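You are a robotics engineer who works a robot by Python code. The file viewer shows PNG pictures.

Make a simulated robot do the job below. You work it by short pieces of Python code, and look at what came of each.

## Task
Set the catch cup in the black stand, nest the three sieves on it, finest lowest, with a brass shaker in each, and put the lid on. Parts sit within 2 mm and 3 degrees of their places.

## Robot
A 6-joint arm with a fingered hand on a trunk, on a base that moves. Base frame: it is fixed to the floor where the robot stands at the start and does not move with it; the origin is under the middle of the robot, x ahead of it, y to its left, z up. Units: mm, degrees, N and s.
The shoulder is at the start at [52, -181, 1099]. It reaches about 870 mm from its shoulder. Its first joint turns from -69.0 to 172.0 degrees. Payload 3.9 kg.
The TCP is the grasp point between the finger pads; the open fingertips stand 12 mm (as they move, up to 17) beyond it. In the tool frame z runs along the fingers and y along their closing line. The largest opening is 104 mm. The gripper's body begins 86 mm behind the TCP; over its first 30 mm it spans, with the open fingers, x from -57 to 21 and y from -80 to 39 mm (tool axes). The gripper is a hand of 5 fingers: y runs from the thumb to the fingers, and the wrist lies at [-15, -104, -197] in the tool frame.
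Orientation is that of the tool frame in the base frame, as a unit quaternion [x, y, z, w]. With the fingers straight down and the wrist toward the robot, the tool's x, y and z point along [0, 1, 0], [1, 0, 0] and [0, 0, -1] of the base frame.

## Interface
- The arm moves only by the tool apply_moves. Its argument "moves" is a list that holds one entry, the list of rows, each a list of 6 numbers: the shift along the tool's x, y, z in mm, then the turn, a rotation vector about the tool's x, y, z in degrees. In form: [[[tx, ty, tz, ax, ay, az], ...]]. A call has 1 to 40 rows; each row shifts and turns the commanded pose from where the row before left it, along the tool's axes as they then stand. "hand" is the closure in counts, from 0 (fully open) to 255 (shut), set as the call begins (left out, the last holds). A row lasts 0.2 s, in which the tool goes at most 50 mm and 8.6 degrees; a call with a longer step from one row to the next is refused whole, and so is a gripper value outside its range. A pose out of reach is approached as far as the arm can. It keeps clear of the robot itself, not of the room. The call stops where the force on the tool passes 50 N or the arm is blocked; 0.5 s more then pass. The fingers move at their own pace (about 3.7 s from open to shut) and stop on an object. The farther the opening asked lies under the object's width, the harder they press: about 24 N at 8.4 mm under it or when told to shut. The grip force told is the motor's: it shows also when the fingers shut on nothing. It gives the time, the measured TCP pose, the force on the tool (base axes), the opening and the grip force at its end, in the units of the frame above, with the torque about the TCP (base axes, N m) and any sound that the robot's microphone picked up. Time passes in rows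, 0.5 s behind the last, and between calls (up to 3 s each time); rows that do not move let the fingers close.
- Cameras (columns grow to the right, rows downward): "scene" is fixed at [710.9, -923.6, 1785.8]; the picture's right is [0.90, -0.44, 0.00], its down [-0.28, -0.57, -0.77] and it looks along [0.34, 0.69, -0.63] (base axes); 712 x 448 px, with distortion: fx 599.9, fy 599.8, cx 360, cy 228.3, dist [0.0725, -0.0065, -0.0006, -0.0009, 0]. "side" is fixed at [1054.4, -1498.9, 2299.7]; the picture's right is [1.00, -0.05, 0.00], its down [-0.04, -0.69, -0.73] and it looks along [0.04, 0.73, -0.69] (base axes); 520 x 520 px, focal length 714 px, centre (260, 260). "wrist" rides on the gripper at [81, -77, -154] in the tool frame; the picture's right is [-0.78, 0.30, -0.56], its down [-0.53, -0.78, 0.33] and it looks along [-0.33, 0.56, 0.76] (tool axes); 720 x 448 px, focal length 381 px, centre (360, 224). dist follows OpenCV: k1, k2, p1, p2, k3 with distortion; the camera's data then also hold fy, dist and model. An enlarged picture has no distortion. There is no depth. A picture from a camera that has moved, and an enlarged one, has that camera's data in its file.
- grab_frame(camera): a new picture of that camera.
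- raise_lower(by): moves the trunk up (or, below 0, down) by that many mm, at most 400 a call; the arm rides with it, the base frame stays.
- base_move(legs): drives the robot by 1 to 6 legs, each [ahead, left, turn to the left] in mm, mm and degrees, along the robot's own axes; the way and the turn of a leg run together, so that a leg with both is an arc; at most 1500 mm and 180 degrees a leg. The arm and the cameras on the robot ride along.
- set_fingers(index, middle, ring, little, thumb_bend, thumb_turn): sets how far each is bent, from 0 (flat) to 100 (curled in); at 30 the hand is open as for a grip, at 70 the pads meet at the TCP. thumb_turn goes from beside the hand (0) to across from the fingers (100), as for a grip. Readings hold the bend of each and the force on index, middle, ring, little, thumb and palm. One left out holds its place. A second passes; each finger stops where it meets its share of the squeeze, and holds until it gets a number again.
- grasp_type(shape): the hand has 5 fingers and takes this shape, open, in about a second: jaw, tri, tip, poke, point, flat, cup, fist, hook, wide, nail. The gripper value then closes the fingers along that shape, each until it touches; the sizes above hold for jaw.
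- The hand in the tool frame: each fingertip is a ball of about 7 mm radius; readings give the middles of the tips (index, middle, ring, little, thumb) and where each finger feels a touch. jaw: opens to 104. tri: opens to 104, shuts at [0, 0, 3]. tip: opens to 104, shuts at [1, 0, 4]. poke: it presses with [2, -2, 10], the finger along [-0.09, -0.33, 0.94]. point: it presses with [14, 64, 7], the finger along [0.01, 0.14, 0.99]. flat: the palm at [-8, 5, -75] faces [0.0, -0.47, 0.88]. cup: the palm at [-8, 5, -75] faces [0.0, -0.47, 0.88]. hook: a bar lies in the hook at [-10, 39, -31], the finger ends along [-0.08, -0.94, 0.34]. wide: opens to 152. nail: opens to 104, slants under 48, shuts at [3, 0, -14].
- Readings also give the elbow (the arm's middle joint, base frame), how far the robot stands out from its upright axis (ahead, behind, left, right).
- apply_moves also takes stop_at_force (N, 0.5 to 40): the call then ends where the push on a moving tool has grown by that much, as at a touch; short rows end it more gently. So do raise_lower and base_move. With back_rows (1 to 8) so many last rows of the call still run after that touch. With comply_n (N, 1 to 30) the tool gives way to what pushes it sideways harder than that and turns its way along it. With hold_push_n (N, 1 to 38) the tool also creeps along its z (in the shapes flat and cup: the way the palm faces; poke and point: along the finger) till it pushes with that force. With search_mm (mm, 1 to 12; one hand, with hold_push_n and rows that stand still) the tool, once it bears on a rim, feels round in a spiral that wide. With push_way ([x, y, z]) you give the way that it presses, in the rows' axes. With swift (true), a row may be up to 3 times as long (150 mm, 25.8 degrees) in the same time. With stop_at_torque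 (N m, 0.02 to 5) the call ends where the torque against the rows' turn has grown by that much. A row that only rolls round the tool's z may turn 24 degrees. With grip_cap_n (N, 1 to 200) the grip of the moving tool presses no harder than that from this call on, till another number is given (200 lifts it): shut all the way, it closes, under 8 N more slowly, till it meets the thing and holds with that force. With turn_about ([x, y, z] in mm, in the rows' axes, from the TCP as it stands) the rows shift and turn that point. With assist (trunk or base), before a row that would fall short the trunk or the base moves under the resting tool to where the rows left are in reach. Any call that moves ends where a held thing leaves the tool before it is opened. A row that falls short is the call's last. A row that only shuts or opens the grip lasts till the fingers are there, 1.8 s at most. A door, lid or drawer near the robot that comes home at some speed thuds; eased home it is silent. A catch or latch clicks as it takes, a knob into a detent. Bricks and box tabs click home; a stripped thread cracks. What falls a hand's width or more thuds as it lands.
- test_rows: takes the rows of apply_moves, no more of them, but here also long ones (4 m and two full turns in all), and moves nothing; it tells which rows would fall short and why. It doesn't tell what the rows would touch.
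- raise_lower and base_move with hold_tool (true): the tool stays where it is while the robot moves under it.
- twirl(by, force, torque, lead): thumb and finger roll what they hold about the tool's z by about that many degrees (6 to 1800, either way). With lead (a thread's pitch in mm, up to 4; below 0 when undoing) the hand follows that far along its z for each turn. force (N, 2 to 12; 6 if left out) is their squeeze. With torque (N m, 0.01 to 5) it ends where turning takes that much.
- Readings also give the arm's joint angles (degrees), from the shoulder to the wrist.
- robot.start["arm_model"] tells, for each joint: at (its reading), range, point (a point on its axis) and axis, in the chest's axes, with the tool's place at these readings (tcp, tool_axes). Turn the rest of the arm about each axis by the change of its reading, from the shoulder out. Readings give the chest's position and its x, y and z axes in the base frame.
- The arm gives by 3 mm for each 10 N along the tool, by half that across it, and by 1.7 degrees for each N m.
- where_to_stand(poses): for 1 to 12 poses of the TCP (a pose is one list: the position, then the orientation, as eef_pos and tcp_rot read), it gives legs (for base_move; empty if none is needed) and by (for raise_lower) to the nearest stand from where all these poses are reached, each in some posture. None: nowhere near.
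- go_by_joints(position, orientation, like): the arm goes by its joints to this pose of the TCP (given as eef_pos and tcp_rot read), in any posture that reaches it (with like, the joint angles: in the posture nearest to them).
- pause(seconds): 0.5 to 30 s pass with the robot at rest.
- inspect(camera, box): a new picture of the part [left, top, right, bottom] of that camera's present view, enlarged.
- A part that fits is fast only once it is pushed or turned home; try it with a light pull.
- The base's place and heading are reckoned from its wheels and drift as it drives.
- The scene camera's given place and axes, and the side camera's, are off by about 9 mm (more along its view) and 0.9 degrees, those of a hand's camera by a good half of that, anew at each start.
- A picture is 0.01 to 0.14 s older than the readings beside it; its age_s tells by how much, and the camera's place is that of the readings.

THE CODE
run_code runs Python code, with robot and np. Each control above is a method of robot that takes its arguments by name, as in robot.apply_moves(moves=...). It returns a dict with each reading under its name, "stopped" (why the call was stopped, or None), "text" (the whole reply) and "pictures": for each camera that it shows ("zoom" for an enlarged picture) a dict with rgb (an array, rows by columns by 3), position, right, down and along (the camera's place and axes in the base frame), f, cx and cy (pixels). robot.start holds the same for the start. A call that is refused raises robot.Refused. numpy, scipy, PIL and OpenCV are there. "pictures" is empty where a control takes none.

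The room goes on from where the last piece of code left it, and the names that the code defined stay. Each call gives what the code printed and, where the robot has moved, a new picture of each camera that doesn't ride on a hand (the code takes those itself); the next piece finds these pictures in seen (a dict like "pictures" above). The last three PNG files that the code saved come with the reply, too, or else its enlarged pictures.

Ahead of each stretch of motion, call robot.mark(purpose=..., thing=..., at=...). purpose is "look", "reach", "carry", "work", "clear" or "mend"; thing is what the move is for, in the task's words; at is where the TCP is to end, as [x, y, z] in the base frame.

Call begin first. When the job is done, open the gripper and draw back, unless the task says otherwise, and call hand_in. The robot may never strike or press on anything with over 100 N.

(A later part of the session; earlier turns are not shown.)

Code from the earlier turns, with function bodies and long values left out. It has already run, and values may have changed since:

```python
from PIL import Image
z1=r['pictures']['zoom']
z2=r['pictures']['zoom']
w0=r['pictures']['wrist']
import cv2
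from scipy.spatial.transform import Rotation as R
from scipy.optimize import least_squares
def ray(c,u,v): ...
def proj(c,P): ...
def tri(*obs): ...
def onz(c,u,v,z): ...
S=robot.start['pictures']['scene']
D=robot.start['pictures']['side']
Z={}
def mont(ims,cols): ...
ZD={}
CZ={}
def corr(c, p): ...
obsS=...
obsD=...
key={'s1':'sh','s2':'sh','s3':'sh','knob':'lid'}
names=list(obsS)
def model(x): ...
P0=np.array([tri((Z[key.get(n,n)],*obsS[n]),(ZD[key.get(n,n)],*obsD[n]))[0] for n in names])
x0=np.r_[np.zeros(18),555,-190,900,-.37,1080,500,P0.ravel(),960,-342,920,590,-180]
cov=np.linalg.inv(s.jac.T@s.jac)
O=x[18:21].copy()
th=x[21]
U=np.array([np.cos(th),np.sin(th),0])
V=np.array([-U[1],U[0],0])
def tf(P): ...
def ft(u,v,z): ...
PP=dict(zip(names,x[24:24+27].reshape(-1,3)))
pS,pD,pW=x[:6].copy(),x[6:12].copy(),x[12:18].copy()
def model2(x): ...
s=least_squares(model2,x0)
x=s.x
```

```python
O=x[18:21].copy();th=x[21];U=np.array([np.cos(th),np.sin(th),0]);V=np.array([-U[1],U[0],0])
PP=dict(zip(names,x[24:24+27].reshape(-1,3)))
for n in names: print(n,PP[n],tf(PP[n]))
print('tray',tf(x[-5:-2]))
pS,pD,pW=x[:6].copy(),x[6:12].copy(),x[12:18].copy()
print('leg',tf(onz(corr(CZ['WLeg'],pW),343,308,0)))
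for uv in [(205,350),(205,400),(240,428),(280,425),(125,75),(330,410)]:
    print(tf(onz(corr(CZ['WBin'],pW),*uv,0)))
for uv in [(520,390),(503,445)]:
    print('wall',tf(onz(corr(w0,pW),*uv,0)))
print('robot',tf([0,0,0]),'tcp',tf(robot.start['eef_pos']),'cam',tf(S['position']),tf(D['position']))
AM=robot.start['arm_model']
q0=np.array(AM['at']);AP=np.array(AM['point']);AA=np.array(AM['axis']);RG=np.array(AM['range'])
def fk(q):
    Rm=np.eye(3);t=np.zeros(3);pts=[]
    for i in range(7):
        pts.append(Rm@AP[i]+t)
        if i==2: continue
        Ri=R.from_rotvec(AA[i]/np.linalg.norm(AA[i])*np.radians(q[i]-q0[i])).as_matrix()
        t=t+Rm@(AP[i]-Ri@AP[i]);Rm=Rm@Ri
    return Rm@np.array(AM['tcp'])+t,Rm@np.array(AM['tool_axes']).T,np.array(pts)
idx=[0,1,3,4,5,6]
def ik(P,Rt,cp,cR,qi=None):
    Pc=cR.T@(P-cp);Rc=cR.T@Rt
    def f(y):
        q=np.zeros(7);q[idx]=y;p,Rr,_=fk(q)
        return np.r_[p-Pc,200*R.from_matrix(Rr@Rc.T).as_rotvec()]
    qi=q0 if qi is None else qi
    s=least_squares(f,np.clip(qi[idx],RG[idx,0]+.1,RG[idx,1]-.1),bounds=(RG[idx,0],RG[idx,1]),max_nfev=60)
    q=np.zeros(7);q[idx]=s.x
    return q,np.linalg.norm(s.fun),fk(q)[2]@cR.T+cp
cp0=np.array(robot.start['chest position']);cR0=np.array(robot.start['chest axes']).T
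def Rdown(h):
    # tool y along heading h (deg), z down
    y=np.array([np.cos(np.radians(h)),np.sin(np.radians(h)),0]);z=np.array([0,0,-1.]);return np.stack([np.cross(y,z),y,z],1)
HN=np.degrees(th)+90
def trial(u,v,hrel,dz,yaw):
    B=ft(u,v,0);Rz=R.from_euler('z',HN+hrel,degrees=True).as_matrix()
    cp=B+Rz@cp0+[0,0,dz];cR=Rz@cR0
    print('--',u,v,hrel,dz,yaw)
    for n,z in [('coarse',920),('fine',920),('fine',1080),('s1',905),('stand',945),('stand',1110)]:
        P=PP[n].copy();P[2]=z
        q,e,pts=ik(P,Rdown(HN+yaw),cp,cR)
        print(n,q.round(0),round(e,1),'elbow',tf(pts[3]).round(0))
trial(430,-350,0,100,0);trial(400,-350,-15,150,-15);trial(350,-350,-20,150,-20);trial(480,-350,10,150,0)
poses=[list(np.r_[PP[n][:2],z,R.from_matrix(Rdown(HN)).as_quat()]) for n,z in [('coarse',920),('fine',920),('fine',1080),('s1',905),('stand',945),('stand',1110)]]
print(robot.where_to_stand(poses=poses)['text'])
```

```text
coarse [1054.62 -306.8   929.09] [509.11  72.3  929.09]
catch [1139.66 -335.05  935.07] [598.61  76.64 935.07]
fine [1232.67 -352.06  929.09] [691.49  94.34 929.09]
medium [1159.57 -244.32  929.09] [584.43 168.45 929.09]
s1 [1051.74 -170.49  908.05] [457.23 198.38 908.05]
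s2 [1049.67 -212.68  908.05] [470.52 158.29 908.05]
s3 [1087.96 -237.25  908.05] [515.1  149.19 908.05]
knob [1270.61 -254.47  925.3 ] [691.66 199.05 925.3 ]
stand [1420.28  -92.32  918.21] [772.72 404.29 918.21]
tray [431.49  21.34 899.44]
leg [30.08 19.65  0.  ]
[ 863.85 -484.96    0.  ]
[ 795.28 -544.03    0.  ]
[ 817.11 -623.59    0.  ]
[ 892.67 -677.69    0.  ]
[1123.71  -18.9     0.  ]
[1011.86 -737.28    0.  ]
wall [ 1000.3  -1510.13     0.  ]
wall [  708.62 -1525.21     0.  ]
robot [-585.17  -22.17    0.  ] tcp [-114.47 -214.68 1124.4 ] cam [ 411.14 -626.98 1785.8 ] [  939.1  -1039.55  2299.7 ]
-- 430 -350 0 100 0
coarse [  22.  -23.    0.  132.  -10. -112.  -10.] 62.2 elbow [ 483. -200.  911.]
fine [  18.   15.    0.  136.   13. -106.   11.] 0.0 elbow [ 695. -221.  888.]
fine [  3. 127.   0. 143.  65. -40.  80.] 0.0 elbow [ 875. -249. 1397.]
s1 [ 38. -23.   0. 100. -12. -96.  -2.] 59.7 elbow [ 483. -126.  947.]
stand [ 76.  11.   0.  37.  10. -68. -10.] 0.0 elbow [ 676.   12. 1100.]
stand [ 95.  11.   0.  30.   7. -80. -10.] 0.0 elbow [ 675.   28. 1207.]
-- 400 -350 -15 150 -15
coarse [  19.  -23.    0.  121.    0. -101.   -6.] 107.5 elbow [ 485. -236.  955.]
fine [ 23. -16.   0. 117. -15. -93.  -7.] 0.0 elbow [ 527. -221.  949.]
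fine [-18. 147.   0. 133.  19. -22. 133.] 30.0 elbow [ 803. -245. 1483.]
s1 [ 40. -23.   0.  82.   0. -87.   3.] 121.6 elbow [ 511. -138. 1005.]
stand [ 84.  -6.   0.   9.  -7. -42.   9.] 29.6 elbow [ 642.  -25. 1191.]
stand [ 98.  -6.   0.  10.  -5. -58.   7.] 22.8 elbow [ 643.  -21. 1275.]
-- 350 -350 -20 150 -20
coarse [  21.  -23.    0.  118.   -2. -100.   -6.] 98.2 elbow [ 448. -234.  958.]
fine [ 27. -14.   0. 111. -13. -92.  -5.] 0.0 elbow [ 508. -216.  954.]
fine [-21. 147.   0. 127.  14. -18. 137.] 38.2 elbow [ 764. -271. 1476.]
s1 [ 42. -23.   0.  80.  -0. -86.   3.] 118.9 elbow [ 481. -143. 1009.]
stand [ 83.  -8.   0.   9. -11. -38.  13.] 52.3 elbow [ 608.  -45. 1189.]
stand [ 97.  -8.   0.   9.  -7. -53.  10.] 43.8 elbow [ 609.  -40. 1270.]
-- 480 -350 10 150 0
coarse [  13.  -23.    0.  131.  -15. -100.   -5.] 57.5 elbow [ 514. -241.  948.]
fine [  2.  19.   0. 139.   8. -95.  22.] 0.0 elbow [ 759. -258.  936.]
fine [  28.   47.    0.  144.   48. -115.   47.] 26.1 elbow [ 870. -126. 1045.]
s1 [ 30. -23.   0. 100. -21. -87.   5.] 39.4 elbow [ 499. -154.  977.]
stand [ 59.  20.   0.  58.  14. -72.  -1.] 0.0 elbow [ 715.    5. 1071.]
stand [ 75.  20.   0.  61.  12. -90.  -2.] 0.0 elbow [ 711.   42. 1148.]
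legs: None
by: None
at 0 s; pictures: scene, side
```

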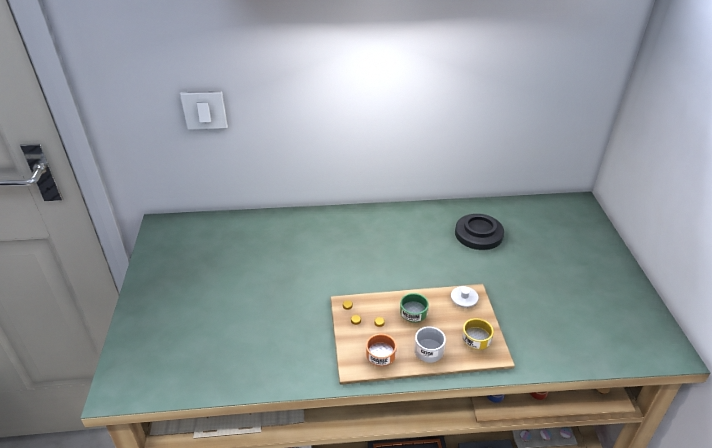

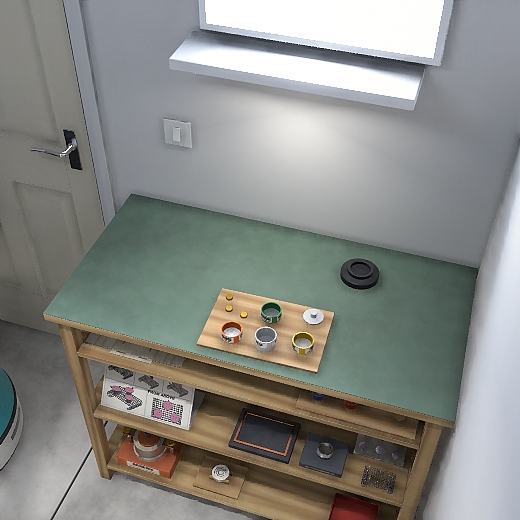

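```python
from scipy.ndimage import map_coordinates, gaussian_filter
def circ(C,r,a,Rm=None):
    p=np.stack([r*np.cos(a),r*np.sin(a),0*a],1)
    if Rm is not None: p=p@Rm.T
    return np.array(C)+p
def draw(c,circles,img=None,n=90):
    im=np.ascontiguousarray(c['rgb'].copy()) if img is None else img
    for cc in circles:
        uv=proj(c,circ(cc[0],cc[1],np.linspace(0,2*np.pi,n,endpoint=False),cc[2] if len(cc)>2 else None))
        for p in uv:
            if abs(p).max()<5000: cv2.circle(im,(int(round(p[0]*16)),int(round(p[1]*16))),14,(255,0,0),-1,cv2.LINE_AA,4)
    return im
def edges(c,C,r,a,w,Rm=None,thr=3,sig=1.0):
    im=gaussian_filter(c['rgb'].astype(float),(sig,sig,0))
    uv=proj(c,circ(C,r,a,Rm));t=proj(c,circ(C,r,a+1e-3,Rm))-uv;t/=np.linalg.norm(t,axis=1)[:,None];nn=np.stack([t[:,1],-t[:,0]],1)
    ss=np.arange(-w,w+.01,.25);out=[]
    H,W=im.shape[:2]
    for p,n_ in zip(uv,nn):
        q=p+ss[:,None]*n_
        if q.min()<1 or q[:,0].max()>W-2 or q[:,1].max()>H-2: continue
        pr=np.stack([map_coordinates(im[...,k],[q[:,1],q[:,0]],order=1) for k in range(3)],1)
        g=np.linalg.norm(pr[4:]-pr[:-4],axis=1);i=g.argmax()
        if g[i]>thr and 0<i<len(g)-1: out.append(q[i+2])
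    return np.array(out).reshape(-1,2)
def fitz(c,pts,z,r=None):
    P=np.array([onz(c,*p,z) for p in pts])[:,:2]
    A=np.c_[2*P,np.ones(len(P))];s0=np.linalg.lstsq(A,(P**2).sum(1),rcond=None)[0]
    x0=[s0[0],s0[1],np.sqrt(s0[2]+s0[0]**2+s0[1]**2)]
    s=least_squares(lambda x:np.linalg.norm(P-x[:2],axis=1)-(x[2] if r is None else r),x0,loss='cauchy',f_scale=.15)
    return np.r_[s.x[:2],z],(s.x[2] if r is None else r),np.median(abs(s.fun))
def zof(c,uv,C,r,far=False):
    o,d=ray(c,*uv);oc=o[:2]-C[:2];a=d[:2]@d[:2];b=oc@d[:2];cc=oc@oc-r*r
    t=(-b+(1 if far else -1)*np.sqrt(b*b-a*cc))/a;return (o+t*d)[2]
A360=np.linspace(0,2*np.pi,120,endpoint=False)
cS={n:corr(Z[n],pS) for n in Z};cD={n:corr(ZD[n],pD) for n in ZD}
for n in ['coarse','catch','fine','medium']:
    for c in (cS[n],cD[n]):
        C,r=PP[n],28
        for w in (8,3): C,r,e=fitz(c,edges(c,C,r,A360,w),PP[n][2])
        C2,r2,e2=fitz(c,edges(c,C-[0,0,1],r-3.3,A360,4),PP[n][2]-1)
        print(n,C,round(r,2),round(e,2),C2,round(r2,2),round(e2,2))
print('cup bottom',zof(cS['catch'],(357,405),PP['catch'],28),'floor',zof(cS['catch'],(345,174),PP['catch'],24.7,True))
print('sieve body bottom',zof(cS['coarse'],(358,381),PP['coarse'],28),'mesh',zof(cS['coarse'],(355,148),PP['coarse'],24.7,True))
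c=cS['sh']
print('shaker top',fitz(c,[(473,298),(518,265),(565,298),(519,334)],908),'side',fitz(c,[(467.5,305),(569,305),(519,342)],907),zof(c,(519,362),PP['s3'],10))
c=cS['stand']
print('stand ring',fitz(c,[(219,170),(350,96),(505,186),(375,261)],918.2),fitz(c,[(246,172),(350,97),(479,185),(372,244)],918.2),fitz(c,[(251,172),(350,105),(473,185)],917.2))
print(zof(c,(345,133),PP['stand'],28.5,True),zof(c,(372,294),PP['stand'],36),zof(c,(380,353),PP['stand'],55),zof(c,(380,404),PP['stand'],55))
c=cS['lid']
print('knob',fitz(c,[(326,156),(418,160),(372,193)],924),'lid',fitz(c,[(227,215),(498,228),(355,118),(375,313)],908),zof(c,(367,239),PP['knob'],8.2),zof(c,(370,312),PP['knob'],28),zof(c,(370,327),PP['knob'],28))
```

```text
coarse [1054.73 -306.37  929.09] 27.2 0.04 [1054.7  -306.42  928.09] 24.15 0.04
coarse [1054.49 -306.3   929.09] 27.21 0.04 [1054.49 -306.37  928.09] 24.18 0.05
catch [1139.83 -334.64  935.07] 27.21 0.05 [1139.83 -334.64  934.07] 24.12 0.03
catch [1139.64 -334.57  935.07] 27.23 0.05 [1139.65 -334.55  934.07] 24.13 0.04
fine [1232.67 -351.56  929.09] 27.18 0.03 [1232.65 -351.56  928.09] 24.13 0.05
fine [1232.52 -351.47  929.09] 27.2 0.04 [1232.51 -351.48  928.09] 24.15 0.04
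medium [1159.79 -243.7   929.09] 27.18 0.05 [1159.8  -243.68  928.09] 24.14 0.06
medium [1159.69 -243.57  929.09] 27.19 0.04 [1159.69 -243.56  928.09] 24.15 0.07
cup bottom 902.1038905101702 floor 903.5021919872926
sieve body bottom 907.2398323746048 mesh 908.0089153044449
shaker top (array([1088.09, -237.12,  908.  ]), np.float64(8.874816326787089), np.float64(0.058954727527136264)) side (array([1087.91, -237.15,  907.  ]), np.float64(9.860431010220108), np.float64(4.164490974289947e-10)) 901.4216122084574
stand ring (array([1418.86,  -94.55,  918.2 ]), np.float64(35.85089237622142), np.float64(0.004065417652942216)) (array([1422.15,  -89.34,  918.2 ]), np.float64(29.310569501230383), np.float64(0.04172763168480742)) (array([1421.93,  -89.9 ,  917.2 ]), np.float64(27.83394663075415), np.float64(2.418190092612349e-10))
909.7319353847968 910.6102522302507 907.8578977839567 891.0675002230288
knob (array([1270.77, -254.49,  924.  ]), np.float64(9.156857081014381), np.float64(2.1178081510697666e-10)) lid (array([1270.8 , -253.89,  908.  ]), np.float64(27.119931687921923), np.float64(0.06995886512971516)) 909.9274784840975 909.8853257726668 905.5833270648654
at 0 s; pictures: none, as the robot has not moved
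```

```python
def trial(u,v,hrel,dz,yaw):
    B=ft(u,v,0);Rz=R.from_euler('z',HN+hrel,degrees=True).as_matrix()
    cp=B+Rz@cp0+[0,0,dz];cR=Rz@cR0
    print('--',u,v,hrel,dz,yaw)
    for n,z in [('coarse',915),('coarse',1000),('catch',1000),('fine',915),('fine',1000),('s1',905),('stand',935),('stand',1070)]:
        P=PP[n].copy();P[2]=z
        q,e,pts=ik(P,Rdown(HN+yaw),cp,cR,np.array([20,10,0,100,0,-80,0.]))
        print(n,z,q.round(0),round(e,1),'elbow',tf(pts[3]).round(0))
trial(380,-340,15,200,-10);trial(420,-350,20,200,-10);trial(350,-340,10,200,-20);trial(400,-350,20,170,-20);trial(330,-340,20,170,-25)
for ps in ([('coarse',920),('stand',945)],[('coarse',920),('s1',905),('stand',945),('stand',1060)]):
    poses=[list(np.r_[PP[n][:2],z,R.from_matrix(Rdown(HN-15)).as_quat()]) for n,z in ps]
    print(robot.where_to_stand(poses=poses)['text'])
```

```text
-- 380 -340 15 200 -10
coarse 915 [ -4. -16.   0. 134. -25. -82.  11.] 0.0 elbow [ 464. -310.  984.]
coarse 1000 [   9.  -20.    0.  142.  -31. -101.    1.] 0.0 elbow [ 426. -245.  989.]
catch 1000 [   1.   20.    0.  144.   -2. -106.   33.] 20.5 elbow [ 657. -229.  988.]
fine 915 [-36.  70.   0. 130.   5. -62.  85.] 24.0 elbow [ 858. -221. 1197.]
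fine 1000 [-18.  63.   0. 141.  14. -90.  70.] 52.2 elbow [ 837. -208. 1150.]
s1 905 [ 17. -13.   0. 109. -26. -81.  19.] 0.0 elbow [ 453. -192.  984.]
stand 935 [ 51.  34.   0.  51.  21. -61.   5.] 0.0 elbow [ 666.    4. 1116.]
stand 1070 [ 59.  37.   0.  62.  22. -79.   6.] 0.0 elbow [ 679.   22. 1154.]
-- 420 -350 20 200 -10
coarse 915 [ -3. -20.   0. 132. -31. -81.  14.] 0.0 elbow [ 481. -314.  990.]
coarse 1000 [ 10. -23.   0. 141. -36. -99.   3.] 1.8 elbow [ 441. -253.  996.]
catch 1000 [   2.   12.    0.  144.  -11. -108.   29.] 18.3 elbow [ 643. -223.  976.]
fine 915 [-37.  68.   0. 133.   2. -67.  89.] 21.4 elbow [ 885. -202. 1192.]
fine 1000 [-19.  59.   0. 144.   9. -94.  73.] 48.3 elbow [ 859. -194. 1137.]
s1 905 [ 18. -12.   0. 107. -29. -81.  24.] 0.0 elbow [ 481. -190.  985.]
stand 935 [ 44.  37.   0.  59.  22. -63.  13.] 0.0 elbow [ 701.   -5. 1102.]
stand 1070 [ 53.  42.   0.  69.  24. -81.  13.] 0.0 elbow [ 715.   17. 1143.]
-- 350 -340 10 200 -20
coarse 915 [ -1. -19.   0. 130. -31. -82.  15.] 0.0 elbow [ 420. -304.  987.]
coarse 1000 [ 11. -23.   0. 138. -37. -99.   4.] 0.0 elbow [ 387. -240.  996.]
catch 1000 [   1.   22.    0.  144.   -1. -106.   38.] 1.2 elbow [ 643. -249.  991.]
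fine 915 [-32.  71.   0. 128.  10. -62.  87.] 4.7 elbow [ 837. -249. 1200.]
fine 1000 [-14.  66.   0. 138.  20. -86.  75.] 32.9 elbow [ 823. -230. 1166.]
s1 905 [ 19. -16.   0. 104. -33. -80.  24.] 0.0 elbow [ 413. -191.  993.]
stand 935 [ 62.  27.   0.  36.  10. -55.  11.] 0.0 elbow [ 623.   17. 1145.]
stand 1070 [ 67.  29.   0.  51.  10. -76.  10.] 0.0 elbow [ 635.   27. 1174.]
-- 400 -350 20 170 -20
coarse 915 [  0. -19.   0. 135. -37. -89.  20.] 0.0 elbow [ 457. -294.  957.]
coarse 1000 [  15.  -22.    0.  141.  -44. -106.    8.] 0.0 elbow [ 417. -222.  968.]
catch 1000 [   8.   11.    0.  144.  -19. -115.   31.] 23.4 elbow [ 606. -198.  945.]
fine 915 [-32.  65.   0. 136.   5. -82.  91.] 32.7 elbow [ 859. -201. 1145.]
fine 1000 [ -10.   56.    0.  144.   11. -108.   73.] 54.6 elbow [ 821. -177. 1083.]
s1 905 [ 20. -12.   0. 109. -34. -88.  30.] 0.0 elbow [ 459. -175.  958.]
stand 935 [ 46.  38.   0.  60.  16. -67.  23.] 0.0 elbow [ 684.    0. 1081.]
stand 1070 [ 58.  41.   0.  67.  17. -85.  20.] 0.0 elbow [ 689.   28. 1128.]
-- 330 -340 20 170 -25
coarse 915 [ -7.   4.   0. 140. -22. -97.  39.] 0.0 elbow [ 528. -283.  945.]
coarse 1000 [  11.   -2.    0.  144.  -33. -115.   23.] 16.4 elbow [ 461. -195.  940.]
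catch 1000 [  -4.   37.    0.  144.   -3. -115.   59.] 48.3 elbow [ 679. -190. 1004.]
fine 915 [-35.  68.   0. 131.   2. -85.  98.] 67.2 elbow [ 794. -188. 1160.]
fine 1000 [ -16.   60.    0.  141.    7. -110.   81.] 92.2 elbow [ 768. -170. 1109.]
s1 905 [ 16.   1.   0. 115. -25. -94.  37.] 0.0 elbow [ 464. -165.  945.]
stand 935 [ 47.  44.   0.  52.  20. -63.  22.] 0.0 elbow [ 639.   10. 1100.]
stand 1070 [ 58.  47.   0.  60.  20. -81.  19.] 0.0 elbow [ 647.   31. 1146.]
legs: [[750.0, -600.0, 0.0], [0.0, 0.0, 90.0]]
by: -200.0
legs: None
by: None
at 0 s; pictures: scene, side
```

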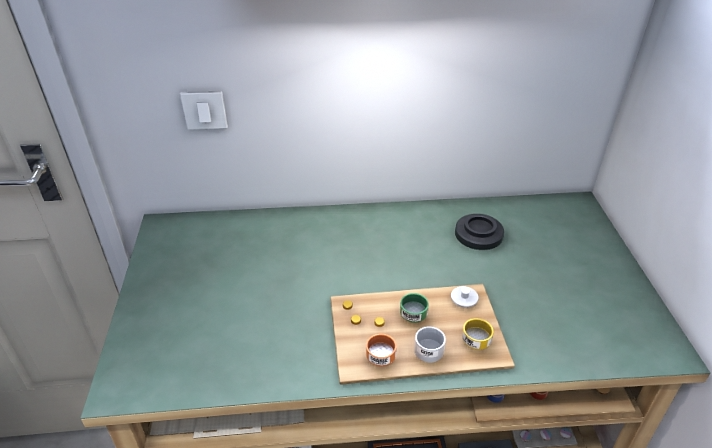

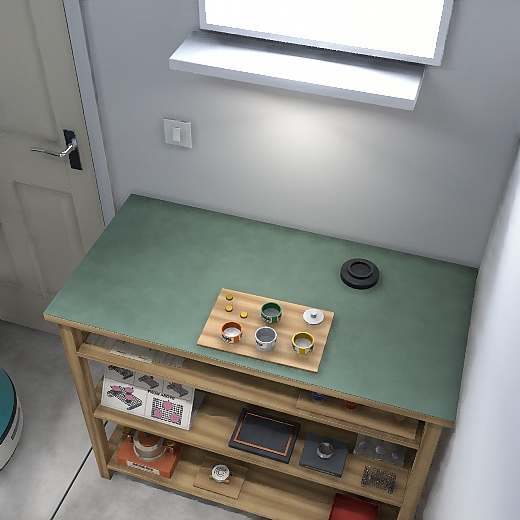

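```python
AAn=np.array([a/np.linalg.norm(a) if np.linalg.norm(a)>0 else a for a in AA])
def rotv(ax,ang):
    K=np.array([[0,-ax[2],ax[1]],[ax[2],0,-ax[0]],[-ax[1],ax[0],0]])
    return np.eye(3)+np.sin(ang)[:,None,None]*K+(1-np.cos(ang))[:,None,None]*(K@K)
TA=np.array(AM['tool_axes']).T;_u,_,_v=np.linalg.svd(TA);TA=_u@_v
def fkv(Q):
    n=len(Q);Rm=np.tile(np.eye(3),(n,1,1));t=np.zeros((n,3));pts=[];axs=[]
    for i in idx:
        pts.append(Rm@AP[i]+t);axs.append(Rm@AAn[i])
        Ri=rotv(AAn[i],np.radians(Q[:,i]-q0[i]))
        t=t+np.einsum('nij,nj->ni',Rm,AP[i]-Ri@AP[i]);Rm=Rm@Ri
    return Rm@np.array(AM['tcp'])+t,Rm@TA,np.stack(pts,1),np.stack(axs,1)
def ikv(Pc,Rc,Q0,it=25):
    Q=np.tile(Q0,(len(Pc),1)).astype(float) if np.ndim(Q0)==1 else Q0.copy()
    for k in range(it):
        p,Rr,pts,axs=fkv(Q)
        e=np.c_[(Pc-p)/300,R.from_matrix(Rc@Rr.transpose(0,2,1)).as_rotvec()]
        J=np.concatenate([np.cross(axs,p[:,None]-pts)/300,axs],2).transpose(0,2,1)
        dq=np.linalg.solve(J.transpose(0,2,1)@J+1e-4*np.eye(6),(J.transpose(0,2,1)@e[...,None]))[...,0]
        dq*=np.minimum(1,.35/np.maximum(abs(dq).max(1),1e-9))[:,None]
        Q[:,idx]+=np.degrees(dq)
    return Q,np.linalg.norm(e,axis=1)*300,pts
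TG=[('coarse',918,975),('catch',922,975),('fine',918,975),('medium',918,975),('s1',905,965),('s2',905,965),('s3',905,965),('knob',918,975),('stand',935,1060)]
YW=np.arange(-45,46,15.)
def evalst(u,v,hrel,dz,cp_=None,cR_=None,show=False,seed=np.array([20,20,0,100,0,-80,20.])):
    cp_=cp0 if cp_ is None else cp_;cR_=cR0 if cR_ is None else cR_
    B=ft(u,v,0);Rz=R.from_euler('z',HN+hrel,degrees=True).as_matrix()
    cp=B+Rz@cp_+[0,0,dz];cR=Rz@cR_
    Ps=np.array([np.r_[PP[n][:2],z] for n,a,b in TG for y in YW for z in (a,b)])
    Rs=np.tile(np.repeat(np.array([Rdown(HN+y) for y in YW]),2,0),(len(TG),1,1))
    Q,e,pts=ikv((Ps-cp)@cR,cR.T@Rs,seed,15)
    lo=np.clip(5-(Q[:,0]-10)*.5,-23,5)
    m=np.minimum.reduce([Q[:,1]-lo,(80-Q[:,1])*.7,(144-Q[:,3])*1.3,(Q[:,3]-15)*.6,Q[:,5]+115,-15-Q[:,5]])
    m[e>1]=-50
    m=m.reshape(len(TG),len(YW),2).min(2)-abs(YW)*.03
    if show:
        Q=Q.reshape(len(TG),len(YW),2,7)
        for i,t in enumerate(TG): j=m[i].argmax();print(t[0],m[i].round(0),YW[j],Q[i,j,0].round(0),Q[i,j,1].round(0))
    return m.max(1).min()
import itertools,time
t=time.time();res=[]
for a in itertools.product([250,310,370,430,490],[-320,-350,-380],[-20,-10,0,10,20],[120,170,220]):
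    res.append((evalst(*a),a))
res.sort(reverse=True);print(time.time()-t)
for r_ in res[:20]:print(r_)
evalst(*res[0][1],show=True)
```

```text
6.304338455200195
(np.float64(4.7663325116244755), (430, -380, 20, 220))
(np.float64(1.035815147160452), (370, -350, 10, 220))
(np.float64(-0.7771524838372812), (430, -380, 20, 170))
(np.float64(-0.9195534168634991), (430, -350, 20, 220))
(np.float64(-1.3330157978287385), (310, -320, 0, 170))
(np.float64(-1.396971215840773), (370, -350, 10, 170))
(np.float64(-2.177955131222891), (370, -320, 10, 220))
(np.float64(-3.8760941257515236), (310, -320, 0, 120))
(np.float64(-6.102561660620514), (370, -350, 10, 120))
(np.float64(-6.852251453715669), (430, -320, 20, 220))
(np.float64(-8.607701450236652), (370, -320, 10, 170))
(np.float64(-8.856521827022663), (430, -380, 10, 170))
(np.float64(-9.80058362010413), (490, -380, 20, 120))
(np.float64(-10.295159802205026), (430, -380, 10, 120))
(np.float64(-10.772067677182251), (490, -380, 20, 220))
(np.float64(-10.83019459703687), (490, -380, 20, 170))
(np.float64(-13.274580132973774), (430, -350, 10, 170))
(np.float64(-13.40982007144614), (370, -350, 0, 120))
(np.float64(-13.4204522279071), (430, -350, 10, 220))
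(np.float64(-13.90361043180109), (430, -350, 10, 120))
coarse [-31. -31. -26. -19.  -9.   1.   6.] 45.0 [ -3.  18.   0. 132.  27. -82. -11.] [  1.  23.   0. 139.  31. -90.  -3.]
catch [ -8.  -3.   5.   5.   4. -51. -51.] 0.0 [-11.  21.   0. 133.   1. -79.  34.] [ -8.  28.   0. 140.   6. -89.  38.]
fine [  8. -51. -50. -50. -50. -51. -51.] -45.0 [ -6.  28.   0. 124.  -9. -96.  74.] [  -4.   36.    0.  132.   -2. -106.   77.]
medium [-1.  1.  6. 13. 21. 25. 20.] 30.0 [  4.  34.   0. 117.  32. -70.   6.] [  6.  42.   0. 124.  38. -75.  13.]
s1 [-12. -12. -11.  -7.  -3.   2.   7.] 45.0 [ 22.   8.   0. 104.  22. -82. -21.] [ 26.   9.   0. 110.  23. -92. -17.]
s2 [-18. -18. -16. -12.  -7.  -1.   5.] 45.0 [ 15.   9.   0. 113.  23. -83. -19.] [ 19.  11.   0. 120.  24. -93. -14.]
s3 [-14. -14. -11.  -6.   1.   8.  14.] 45.0 [  9.  20.   0. 116.  32. -79. -14.] [ 13.  25.   0. 124.  35. -87.  -7.]
knob [ 12.  21.  22.  13. -50. -51.  -3.] -15.0 [  3.  39.   0. 110.  12. -74.  49.] [  4.  48.   0. 117.  19. -81.  54.]
stand [  5.  12.  14.  12. -50. -51. -51.] -15.0 [ 56.  31.   0.  39.  13. -54.  14.] [ 59.  35.   0.  56.  14. -74.  14.]
at 0 s; pictures: none, as the robot has not moved
```

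```python
def pose_of(r): return np.array(r['eef_pos'],float),R.from_quat(r['tcp_rot']).as_matrix()
P_s,R_s=pose_of(robot.start)
t=time.time()
for q1 in (-10,10,30):
  for q2 in (-20,-10,0,10,20):
    q=np.array([q1,q2,0,120,0,-80,10.]);p,Rr,_=fk(q);p=cp0+cR0@p;Rr=cR0@Rr
    row=list(np.r_[R_s.T@(p-P_s),np.degrees(R.from_matrix(R_s.T@Rr).as_rotvec())])
    r=robot.test_rows(moves=[[row]])
    w=robot.where_to_stand(poses=[list(np.r_[p,R.from_matrix(Rr).as_quat()])])
    print(q1,q2,p.round(0),r['text'].replace('\n',' | ')[:400],'||',w['legs'],w['by'])
print(time.time()-t)
```

```text
-10 -20 [326. -85. 597.] would fall short: row 1 (row 1: the arm can't take that pose from this posture; short by 579.0 mm and 32.0 degrees; the last pose is in reach with the trunk moved by -50.0 mm; with assist the robot looks for a place from which the rows are in reach) | fingertips at the last pose, as now bent (base frame): [[380.0, -87.0, 581.0], [376.0, -102.0, 573.0], [373.0, -119.0, 571.0], [371.0, -140.0, 582.0 || [] -100.0
-10 -10 [ 322. -154.  587.] would fall short: row 1 (row 1: the arm can't take that pose from this posture; short by 568.0 mm and 25.0 degrees; the last pose is in reach with the trunk moved by -100.0 mm; with assist the robot looks for a place from which the rows are in reach) | fingertips at the last pose, as now bent (base frame): [[377.0, -156.0, 571.0], [374.0, -172.0, 566.0], [371.0, -189.0, 566.0], [371.0, -208.0, 581 || [] -100.0
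-10 0 [ 323. -223.  588.] would fall short: row 1 (row 1: the arm can't take that pose from this posture; short by 547.0 mm and 18.0 degrees; another posture of the arm reaches the last pose; with assist the robot looks for a place from which the rows are in reach) | fingertips at the last pose, as now bent (base frame): [[377.0, -225.0, 573.0], [375.0, -242.0, 570.0], [374.0, -259.0, 573.0], [374.0, -275.0, 591.0], [266.0 || [[-75.0, 0.0, 0.0]] 0.0
-10 10 [ 327. -291.  600.] would fall short: row 1 (row 1: the arm can't take that pose from this posture; short by 524.0 mm and 17.0 degrees; another posture of the arm reaches the last pose; with assist the robot looks for a place from which the rows are in reach) | fingertips at the last pose, as now bent (base frame): [[382.0, -293.0, 585.0], [381.0, -310.0, 586.0], [380.0, -326.0, 592.0], [382.0, -340.0, 612.0], [269.0 || [] 0.0
-10 20 [ 335. -355.  624.] would fall short: row 1 (row 1: the arm can't take that pose from this posture; short by 497.0 mm and 22.0 degrees; another posture of the arm reaches the last pose; with assist the robot looks for a place from which the rows are in reach) | fingertips at the last pose, as now bent (base frame): [[390.0, -357.0, 609.0], [390.0, -374.0, 612.0], [390.0, -389.0, 621.0], [392.0, -399.0, 643.0], [277.0 || [] 0.0
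10 -20 [481. -85. 722.] would fall short: row 1 (row 1: the arm can't take that pose from this posture; short by 482.0 mm and 27.0 degrees; the last pose is in reach with the trunk moved by -50.0 mm; with assist the robot looks for a place from which the rows are in reach) | fingertips at the last pose, as now bent (base frame): [[539.0, -87.0, 725.0], [538.0, -102.0, 717.0], [536.0, -119.0, 713.0], [530.0, -140.0, 723.0 || [] -100.0
10 -10 [ 481. -154.  711.] would fall short: row 1 (row 1: the arm can't take that pose from this posture; short by 459.0 mm and 17.0 degrees; the last pose is in reach with the trunk moved by 50.0 mm; with assist the robot looks for a place from which the rows are in reach) | fingertips at the last pose, as now bent (base frame): [[539.0, -155.0, 715.0], [538.0, -172.0, 709.0], [536.0, -189.0, 708.0], [530.0, -208.0, 722.0 || [[0.0, 75.0, 0.0]] 0.0
10 0 [ 481. -223.  712.] would fall short: row 1 (row 1: the arm can't take that pose from this posture; short by 438.0 mm and 10.0 degrees; another posture of the arm reaches the last pose; with assist the robot looks for a place from which the rows are in reach) | fingertips at the last pose, as now bent (base frame): [[539.0, -225.0, 716.0], [538.0, -241.0, 713.0], [536.0, -259.0, 716.0], [530.0, -275.0, 733.0], [423.0 || [] 0.0
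10 10 [ 481. -291.  725.] would fall short: row 1 (row 1: the arm can't take that pose from this posture; short by 411.0 mm and 10.0 degrees; another posture of the arm reaches the last pose; with assist the robot looks for a place from which the rows are in reach) | fingertips at the last pose, as now bent (base frame): [[539.0, -292.0, 730.0], [538.0, -309.0, 730.0], [535.0, -326.0, 735.0], [530.0, -339.0, 755.0], [423.0 || [] 0.0
10 20 [ 481. -355.  750.] would fall short: row 1 (row 1: the arm can't take that pose from this posture; short by 379.0 mm and 16.0 degrees; another posture of the arm reaches the last pose; with assist the robot looks for a place from which the rows are in reach) | fingertips at the last pose, as now bent (base frame): [[539.0, -357.0, 755.0], [537.0, -374.0, 758.0], [535.0, -389.0, 766.0], [529.0, -399.0, 788.0], [422.0 || [] 0.0
30 -20 [585. -85. 892.] would fall short: row 1 (row 1: joint 6 at its end (1 is at the shoulder); short by 110.0 mm and 10.0 degrees; another posture of the arm reaches the last pose; with assist the robot looks for a place from which the rows are in reach) | fingertips at the last pose, as now bent (base frame): [[639.0, -87.0, 915.0], [641.0, -101.0, 907.0], [640.0, -118.0, 902.0], [631.0, -140.0, 910.0], [530.0, -75. || [] -100.0
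30 -10 [ 589. -154.  881.] would fall short: row 1 (row 1: joint 2, 6 at its end (1 is at the shoulder); short by 54.0 mm and 5.0 degrees; another posture of the arm reaches the last pose; with assist the robot looks for a place from which the rows are in reach) | fingertips at the last pose, as now bent (base frame): [[643.0, -155.0, 905.0], [644.0, -171.0, 899.0], [642.0, -188.0, 898.0], [632.0, -207.0, 909.0], [535.0, -1 || [] 0.0
30 0 [ 588. -223.  882.] every row is in reach | fingertips at the last pose, as now bent (base frame): [[642.0, -224.0, 907.0], [642.0, -241.0, 904.0], [639.0, -258.0, 905.0], [628.0, -274.0, 919.0], [535.0, -214.0, 861.0]] || [] 0.0
30 10 [ 584. -291.  895.] would fall short: row 1 (row 1: the arm can't take that pose from this posture; short by 296.0 mm and 24.0 degrees; another posture of the arm reaches the last pose; with assist the robot looks for a place from which the rows are in reach) | fingertips at the last pose, as now bent (base frame): [[637.0, -292.0, 919.0], [636.0, -309.0, 919.0], [632.0, -326.0, 923.0], [620.0, -339.0, 940.0], [531.0 || [] 0.0
30 20 [ 575. -355.  918.] would fall short: row 1 (row 1: the arm can't take that pose from this posture; short by 277.0 mm and 29.0 degrees; another posture of the arm reaches the last pose; with assist the robot looks for a place from which the rows are in reach) | fingertips at the last pose, as now bent (base frame): [[629.0, -356.0, 943.0], [626.0, -373.0, 945.0], [621.0, -388.0, 952.0], [609.0, -398.0, 970.0], [523.0 || [] 0.0
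6.284287691116333
at 0 s; pictures: scene, side
```

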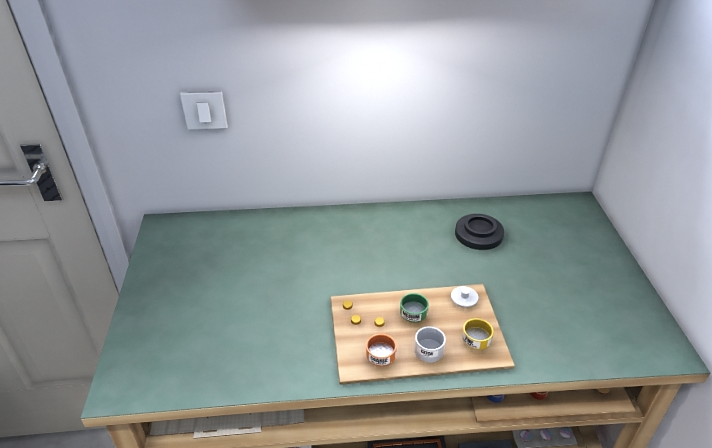

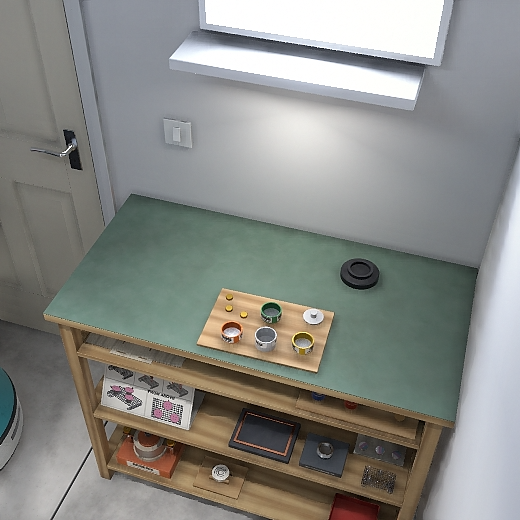

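```python
YW=np.arange(-60,61,10.)
def margin(Q,e):
    lo=np.clip(-2-(Q[:,0]-10)*.35,-23,-1)
    m=np.minimum.reduce([Q[:,1]-lo,(80-Q[:,1])*.5,(144-Q[:,3])*1.5,(Q[:,3]-15)*.5,Q[:,5]+115,-15-Q[:,5]])
    m[e>1]=-50;return m
def chest_at(u,v,hrel,dz,cp_,cR_):
    B=ft(u,v,0);Rz=R.from_euler('z',HN+hrel,degrees=True).as_matrix()
    return B+Rz@cp_+[0,0,dz],Rz@cR_
SEED=np.array([20,20,0,100,0,-80,20.])
def evalc(cp,cR,show=False):
    Ps=np.array([np.r_[PP[n][:2],z] for n,a,b in TG for y in YW for z in (a,b)])
    Rs=np.tile(np.repeat(np.array([Rdown(HN+y) for y in YW]),2,0),(len(TG),1,1))
    Q,e,pts=ikv((Ps-cp)@cR,cR.T@Rs,SEED,15)
    m=margin(Q,e).reshape(len(TG),len(YW),2).min(2)-abs(YW+10)*.05
    if show:
        Q=Q.reshape(len(TG),len(YW),2,7)
        for i,t in enumerate(TG): j=m[i].argmax();print(t[0],m[i].round(0),YW[j],Q[i,j,0].round(0),Q[i,j,1].round(0))
    return m.max(1).min()
t=time.time();res=[]
for a in itertools.product([320,350,380,410,440,470,500],[-330,-355,-380,-405,-430],[0,8,16,24,32],[190,240]):
    res.append((round(evalc(*chest_at(*a,cp0,cR0)),1),a))
res.sort(reverse=True);print(time.time()-t)
print(res[:16])
evalc(*chest_at(*res[0][1],cp0,cR0),show=True)
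# floor map
us,vs=np.meshgrid(np.arange(-1000,1200,4.),np.arange(600,-1100,-4.))
G=O*[1,1,0]+us.reshape(-1,1)*U+vs.reshape(-1,1)*V
ims=[]
for c in (corr(w0,pW),corr(D,pD)):
    uv=proj(c,G).astype(np.float32).reshape(*us.shape,2);uv[((G-c['position'])@c['along']<0).reshape(us.shape)]=-9
    im=cv2.remap(c['rgb'],uv[...,0],uv[...,1],cv2.INTER_LINEAR)
    for (u,v) in [(-585,-22),(-400,-265),(-150,-408),(140,-450),(430,-380)]: cv2.circle(im,(int((u+1000)/4),int((600-v)/4)),71,(255,0,0),1)
    ims.append(im)
Image.fromarray(np.hstack(ims)).save('a.png')
```

```text
14.05293893814087
[(np.float64(10.7), (500, -405, 32, 240)), (np.float64(8.3), (500, -405, 24, 240)), (np.float64(8.3), (470, -380, 24, 240)), (np.float64(8.3), (470, -405, 24, 190)), (np.float64(8.0), (440, -380, 24, 240)), (np.float64(7.6), (410, -355, 16, 240)), (np.float64(7.6), (380, -355, 16, 240)), (np.float64(6.7), (410, -380, 16, 190)), (np.float64(6.4), (500, -405, 24, 190)), (np.float64(6.1), (500, -380, 24, 240)), (np.float64(5.9), (350, -330, 8, 240)), (np.float64(5.4), (470, -405, 24, 240)), (np.float64(5.4), (440, -380, 16, 190)), (np.float64(4.7), (500, -380, 32, 240)), (np.float64(4.5), (440, -380, 16, 240)), (np.float64(4.5), (380, -355, 8, 190))]
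coarse [-14. -15. -16. -15. -14. -11.  -7.  -3.   3.   9.   9.   9.  11.] 60.0 [ -5.  29.   0. 127.  36. -72. -10.] [ -4.  38.   0. 135.  41. -75.  -0.]
catch [ -3.   1.   3.   6.  10.  13.   9.   7. -52. -52. -52. -53. -54.] -10.0 [-10.  15.   0. 128. -14. -83.  49.] [ -7.  19.   0. 136. -10. -94.  48.]
fine [ -6.   1.  11. -51. -50. -50. -50. -51. -52. -52. -52. -53. -54.] -40.0 [-14.  33.   0. 124.  -7. -94.  86.] [ -16.   47.    0.  133.    5. -103.   96.]
medium [-0.  5.  9. 13. 16. 20. 24. 21. 16. 12.  8.  5.  3.] 0.0 [  2.  24.   0. 114.   0. -77.  41.] [  5.  29.   0. 122.   5. -87.  43.]
s1 [ 2.  1.  1.  1.  2.  4.  5.  7. 10. 13. 16. 19. 22.] 60.0 [ 21.  19.   0.  98.  35. -76. -24.] [ 24.  22.   0. 106.  37. -84. -19.]
s2 [-3. -4. -4. -3. -2. -1.  1.  3.  6. 10. 13. 17. 20.] 60.0 [ 13.  21.   0. 108.  35. -76. -21.] [ 16.  25.   0. 115.  38. -84. -14.]
s3 [-1. -1. -1.  0.  2.  4.  6.  9. 13. 18. 22. 20. 17.] 40.0 [  4.  24.   0. 114.  23. -71.   2.] [  7.  29.   0. 122.  27. -79.   8.]
knob [  2.   8.  15.  15.  11. -50. -50. -51. -52. -52. -52. -53. -54.] -30.0 [  0.  38.   0. 107.   2. -84.  73.] [ -0.  47.   0. 116.  11. -91.  78.]
stand [-52.   4.   9.  13.  15.  16.  14.  12.   6. -52. -52. -53. -54.] -10.0 [ 43.  41.   0.  47.  21. -54.  19.] [ 45.  48.   0.  64.  25. -72.  22.]
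at 0 s; pictures: a.png
```

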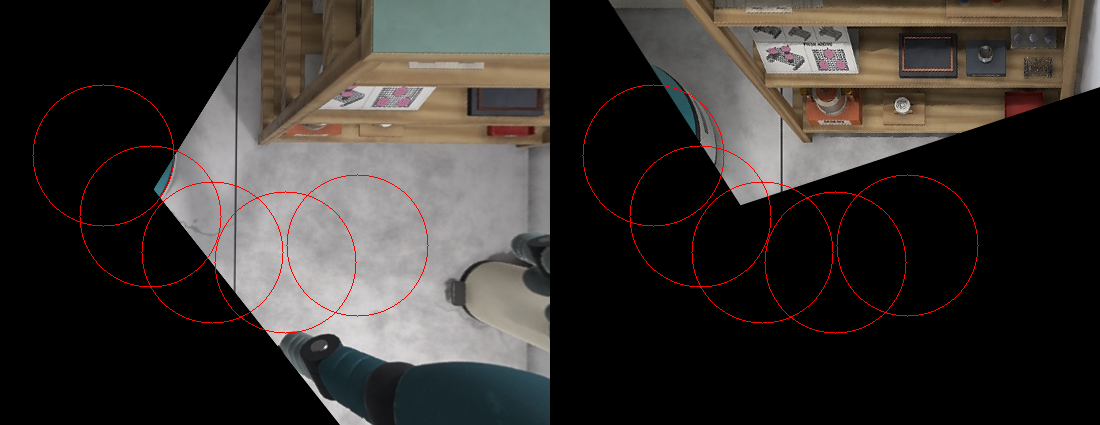

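```python
robot.mark(purpose='reach',thing='catch cup',at=[1140,-335,922])
r=robot.raise_lower(by=225);print(r['text'])
last=r
```

```text
time_s: 3.5
eef_pos: [368.2, -351.4, 1352.2]
tcp_rot: [0.707, 0.707, 0.001, -0.002]
contact_force: [0.9, -0.4, -0.5]
wrist_torque: [0.01, 0.02, 0.02]
opening: 103.3
gripper_force: 0.1
shape: jaw
bend: [30.0, 30.0, 30.0, 30.0, 30.0, 97.0]
finger forces: [0.0, 0.0, 0.0, 0.1, 0.1, 0.0]
fingertips: [[5.8, 58.2, 2.9], [-10.6, 58.7, 3.7], [-28.1, 59.2, 0.4], [-42.9, 56.4, -18.9], [0.3, -58.7, 1.4]]
joint angles: [23.4, 124.3, 0.0, 130.0, 108.6, -57.8, 38.8]
elbow: [-35.4, -453.5, 1516.4]
trunk travel left (down, up): [-436.0, 22.0]
robot x, y, heading: [-1.5, 0.5, -0.1]
stands out: [444.0, 284.0, 284.0, 541.0]
chest position: [-29.5, -5.0, 1332.3]
chest axes: [[1.0, 0.0, -0.0015], [0.0, 1.0, 0.0037], [0.0015, -0.0037, 1.0]]
at 4 s; pictures: scene, side
```

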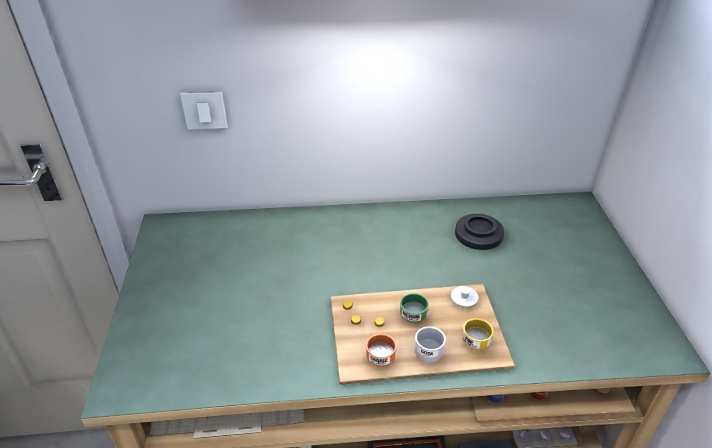

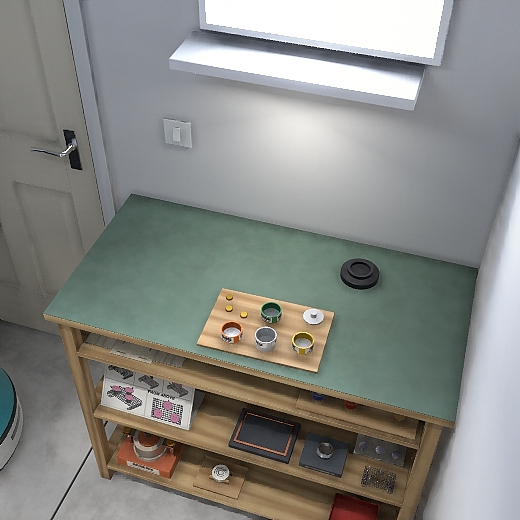

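```python
cp1=np.array(r['chest position'])-[-1.5,.5,0];cR1=np.array(r['chest axes']).T
w1=robot.grab_frame(camera='wrist')['pictures']['wrist']
p,Rr,_=fk(np.array(r['joint angles']));print(np.array(r['chest position'])+cR1@p)
res=[]
for a in itertools.product([380,410,440,470,500,530],[-320,-340,-360,-380,-400],[10,16,22,28,34,40],[0]):
    res.append((float(round(evalc(*chest_at(*a,cp1,cR1)),1)),a))
res.sort(reverse=True)
print(res[:24])
evalc(*chest_at(*res[0][1],cp1,cR1),show=True)
print();evalc(*chest_at(450,-345,24,0,cp1,cR1),show=True)
```

```text
[ 367.12 -346.51 1352.81]
[(11.1, (530, -400, 34, 0)), (10.2, (530, -380, 34, 0)), (9.7, (500, -380, 28, 0)), (9.7, (470, -360, 28, 0)), (9.1, (500, -400, 34, 0)), (8.8, (470, -380, 28, 0)), (8.0, (440, -340, 22, 0)), (7.5, (500, -360, 28, 0)), (7.3, (440, -360, 22, 0)), (7.3, (410, -340, 22, 0)), (7.2, (530, -400, 40, 0)), (7.1, (380, -320, 16, 0)), (6.9, (470, -380, 34, 0)), (6.5, (500, -380, 34, 0)), (6.2, (530, -360, 34, 0)), (5.7, (500, -360, 34, 0)), (5.6, (530, -380, 40, 0)), (5.4, (470, -360, 22, 0)), (5.3, (410, -320, 16, 0)), (5.2, (440, -360, 28, 0)), (5.0, (470, -400, 34, 0)), (4.8, (380, -340, 22, 0)), (4.7, (470, -340, 28, 0)), (4.2, (500, -340, 28, 0))]
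coarse [-15. -16. -17. -17. -16. -14. -11.  -8.  -3.   2.   7.  12.  16.] 60.0 [ -4.  19.   0. 122.  30. -80. -14.] [ -1.  23.   0. 128.  34. -87.  -7.]
catch [ -4.  -3.  -2.   0.   4.   8.  12.  14.  12.  11.   9. -53. -54.] 10.0 [-14.  18.   0. 126.  -2. -79.  33.] [-11.  22.   0. 134.   2. -90.  35.]
fine [ -7.  -2.   4.  11.  17. -50. -50. -51. -52. -52. -52. -53. -54.] -20.0 [-20.  33.   0. 124.  -4. -86.  70.] [-21.  45.   0. 132.   5. -94.  78.]
medium [ 1.  6.  7.  8. 10. 14. 17. 21. 23. 20. 17. 14. 12.] 20.0 [ -1.  26.   0. 111.  13. -73.  23.] [  2.  31.   0. 118.  17. -82.  26.]
s1 [ 1.  0.  0.  0.  1.  2.  3.  4.  6.  9. 11. 14. 17.] 60.0 [ 20.  15.   0.  90.  30. -76. -25.] [ 23.  16.   0.  97.  31. -85. -21.]
s2 [-4. -5. -5. -5. -4. -3. -2. -0.  2.  5.  8. 11. 14.] 60.0 [ 12.  15.   0. 100.  30. -78. -22.] [ 16.  17.   0. 107.  32. -87. -17.]
s3 [-2. -3. -3. -3. -1.  0.  2.  5.  8. 12. 15. 18. 21.] 60.0 [  6.  24.   0. 106.  37. -75. -19.] [  9.  28.   0. 113.  40. -82. -12.]
knob [  1.   6.  12.  17.  19.  16.  12.   6. -52. -52. -52. -53.  -6.] -20.0 [ -3.  34.   0. 104.   2. -82.  62.] [ -1.  40.   0. 112.   8. -90.  64.]
stand [-52. -52.  -2.   6.   9.  11.  10.   7. -52. -52. -52. -53. -54.] -10.0 [ 43.  37.   0.  37.  14. -52.  20.] [ 45.  42.   0.  56.  17. -72.  21.]

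coarse [-27. -28. -28. -27. -24. -21. -17. -12.  -6.   1.   7.   7.   8.] 60.0 [-11.  21.   0. 129.  36. -81. -20.] [ -8.  27.   0. 136.  40. -87. -11.]
catch [ -8.  -7.  -5.  -2.   3.   8.   7.   4.   4. -52. -52. -53. -54.] -10.0 [-17.   7.   0. 130. -15. -82.  36.] [-12.   9.   0. 137. -13. -94.  34.]
fine [ -3.   3.  10.  12. -50. -50. -50. -51. -52. -52. -52. -53. -54.] -30.0 [-23.  31.   0. 126.  -6. -86.  71.] [-25.  45.   0. 136.   3. -95.  80.]
medium [-1. -0.  1.  4.  8. 12. 16. 21. 22. 18. 15. 12. 11.] 20.0 [ -6.  26.   0. 118.  17. -73.  16.] [ -4.  32.   0. 125.  22. -81.  22.]
s1 [-10. -11. -11. -10.  -9.  -8.  -6.  -4.  -1.   2.   5.   8.  11.] 60.0 [ 14.  11.   0. 100.  32. -82. -31.] [ 17.  13.   0. 107.  33. -91. -26.]
s2 [-15. -16. -16. -16. -15. -13. -11.  -8.  -4.   0.   4.   7.  10.] 60.0 [  7.  13.   0. 110.  32. -83. -28.] [ 10.  15.   0. 117.  34. -92. -22.]
s3 [-12. -12. -12. -11.  -9.  -6.  -3.   1.   6.  10.  14.  18.  21.] 60.0 [  1.  23.   0. 113.  41. -78. -25.] [  3.  28.   0. 121.  45. -85. -17.]
knob [  3.   9.  14.  21.  18.  15.   9.   0. -52. -52. -52. -53.  -4.] -30.0 [ -3.  29.   0. 108.  -2. -84.  61.] [ -1.  35.   0. 115.   3. -93.  62.]
stand [ -4.   6.  10.  13.  15.  16.  15.  13.   7. -52. -52. -53. -54.] -10.0 [ 39.  34.   0.  48.  18. -56.  14.] [ 43.  39.   0.  63.  20. -75.  16.]
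at 4 s; pictures: none, as the robot has not moved
```

```python
def arc_leg(cur,goal):
    dth=goal[2]-cur[2];t=np.radians(dth);h=np.radians(cur[2])
    d=np.array([[np.cos(h),np.sin(h)],[-np.sin(h),np.cos(h)]])@(np.array(goal[:2])-cur[:2])
    Vm=np.eye(2) if abs(t)<1e-6 else np.array([[np.sin(t),-(1-np.cos(t))],[1-np.cos(t),np.sin(t)]])/t
    return np.r_[np.linalg.solve(Vm,d),dth]
def arc_pose(cur,leg):
    t=np.radians(leg[2])+1e-9;h=np.radians(cur[2])
    d=np.array([[np.sin(t),-(1-np.cos(t))],[1-np.cos(t),np.sin(t)]])/t@leg[:2]
    return np.r_[np.array(cur[:2])+np.array([[np.cos(h),-np.sin(h)],[np.sin(h),np.cos(h)]])@d,cur[2]+leg[2]]
goal=np.r_[ft(500,-380,0)[:2],HN+30]
cur=np.array(last['robot x, y, heading']);leg=arc_leg(cur,goal);print(goal,leg)
for f in np.linspace(0,1,9):
    p=arc_pose(cur,leg*f);print(f,tf([p[0],p[1],0]),p)
r=robot.base_move(legs=[[float(a) for a in leg*.75]]);print(r['text']);last=r
w2=robot.grab_frame(camera='wrist')['pictures']['wrist'];Image.fromarray(w2['rgb']).save('a.png')
```

```text
[ 882.9  -725.34   98.85] [   28.38 -1299.4     98.95]
0.0 [-586.74  -22.24    0.  ] [-1.5  0.5 -0.1]
0.125 [-509.4  -164.75    0.  ] [  19.2  -160.32   12.27]
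0.25 [-403.33 -287.39    0.  ] [  73.87 -312.98   24.64]
0.375 [-273.44 -384.46    0.  ] [ 159.97 -450.38   37.  ]
0.5 [-125.79 -451.46    0.  ] [ 273.5  -566.15   49.37]
0.625 [  32.8  -485.28    0.  ] [ 409.19 -654.92   61.74]
0.75 [ 194.94 -484.34    0.  ] [ 560.75 -712.56   74.11]
0.875 [ 353.12 -448.7     0.  ] [ 721.13 -736.4    86.48]
1.0 [ 500. -380.    0.] [ 882.9  -725.34   98.85]
time_s: 10.7
eef_pos: [1003.8, -448.3, 1351.1]
tcp_rot: [0.14, 0.99, -0.001, -0.002]
contact_force: [-0.1, 0.7, 0.2]
wrist_torque: [0.0, -0.01, -0.03]
opening: 103.3
gripper_force: 0.0
shape: jaw
bend: [30.0, 30.0, 30.0, 30.0, 30.0, 97.0]
finger forces: [0.1, 0.0, 0.1, 0.0, 0.0, 0.0]
fingertips: [[5.8, 58.2, 2.9], [-10.6, 58.7, 3.7], [-28.1, 59.2, 0.4], [-42.9, 56.4, -18.9], [0.3, -58.7, 1.4]]
joint angles: [23.4, 124.7, 0.0, 130.0, 108.9, -57.6, 38.7]
elbow: [993.6, -867.1, 1517.7]
trunk travel left (down, up): [-435.0, 22.0]
robot x, y, heading: [564.6, -703.7, 73.9]
stands out: [443.0, 284.0, 286.0, 539.0]
chest position: [561.6, -734.3, 1332.6]
chest axes: [[0.2776, 0.9607, -0.0012], [-0.9607, 0.2776, 0.003], [0.0032, 0.0003, 1.0]]
cut short: leg 1
at 11 s; pictures: scene, side, a.png
```

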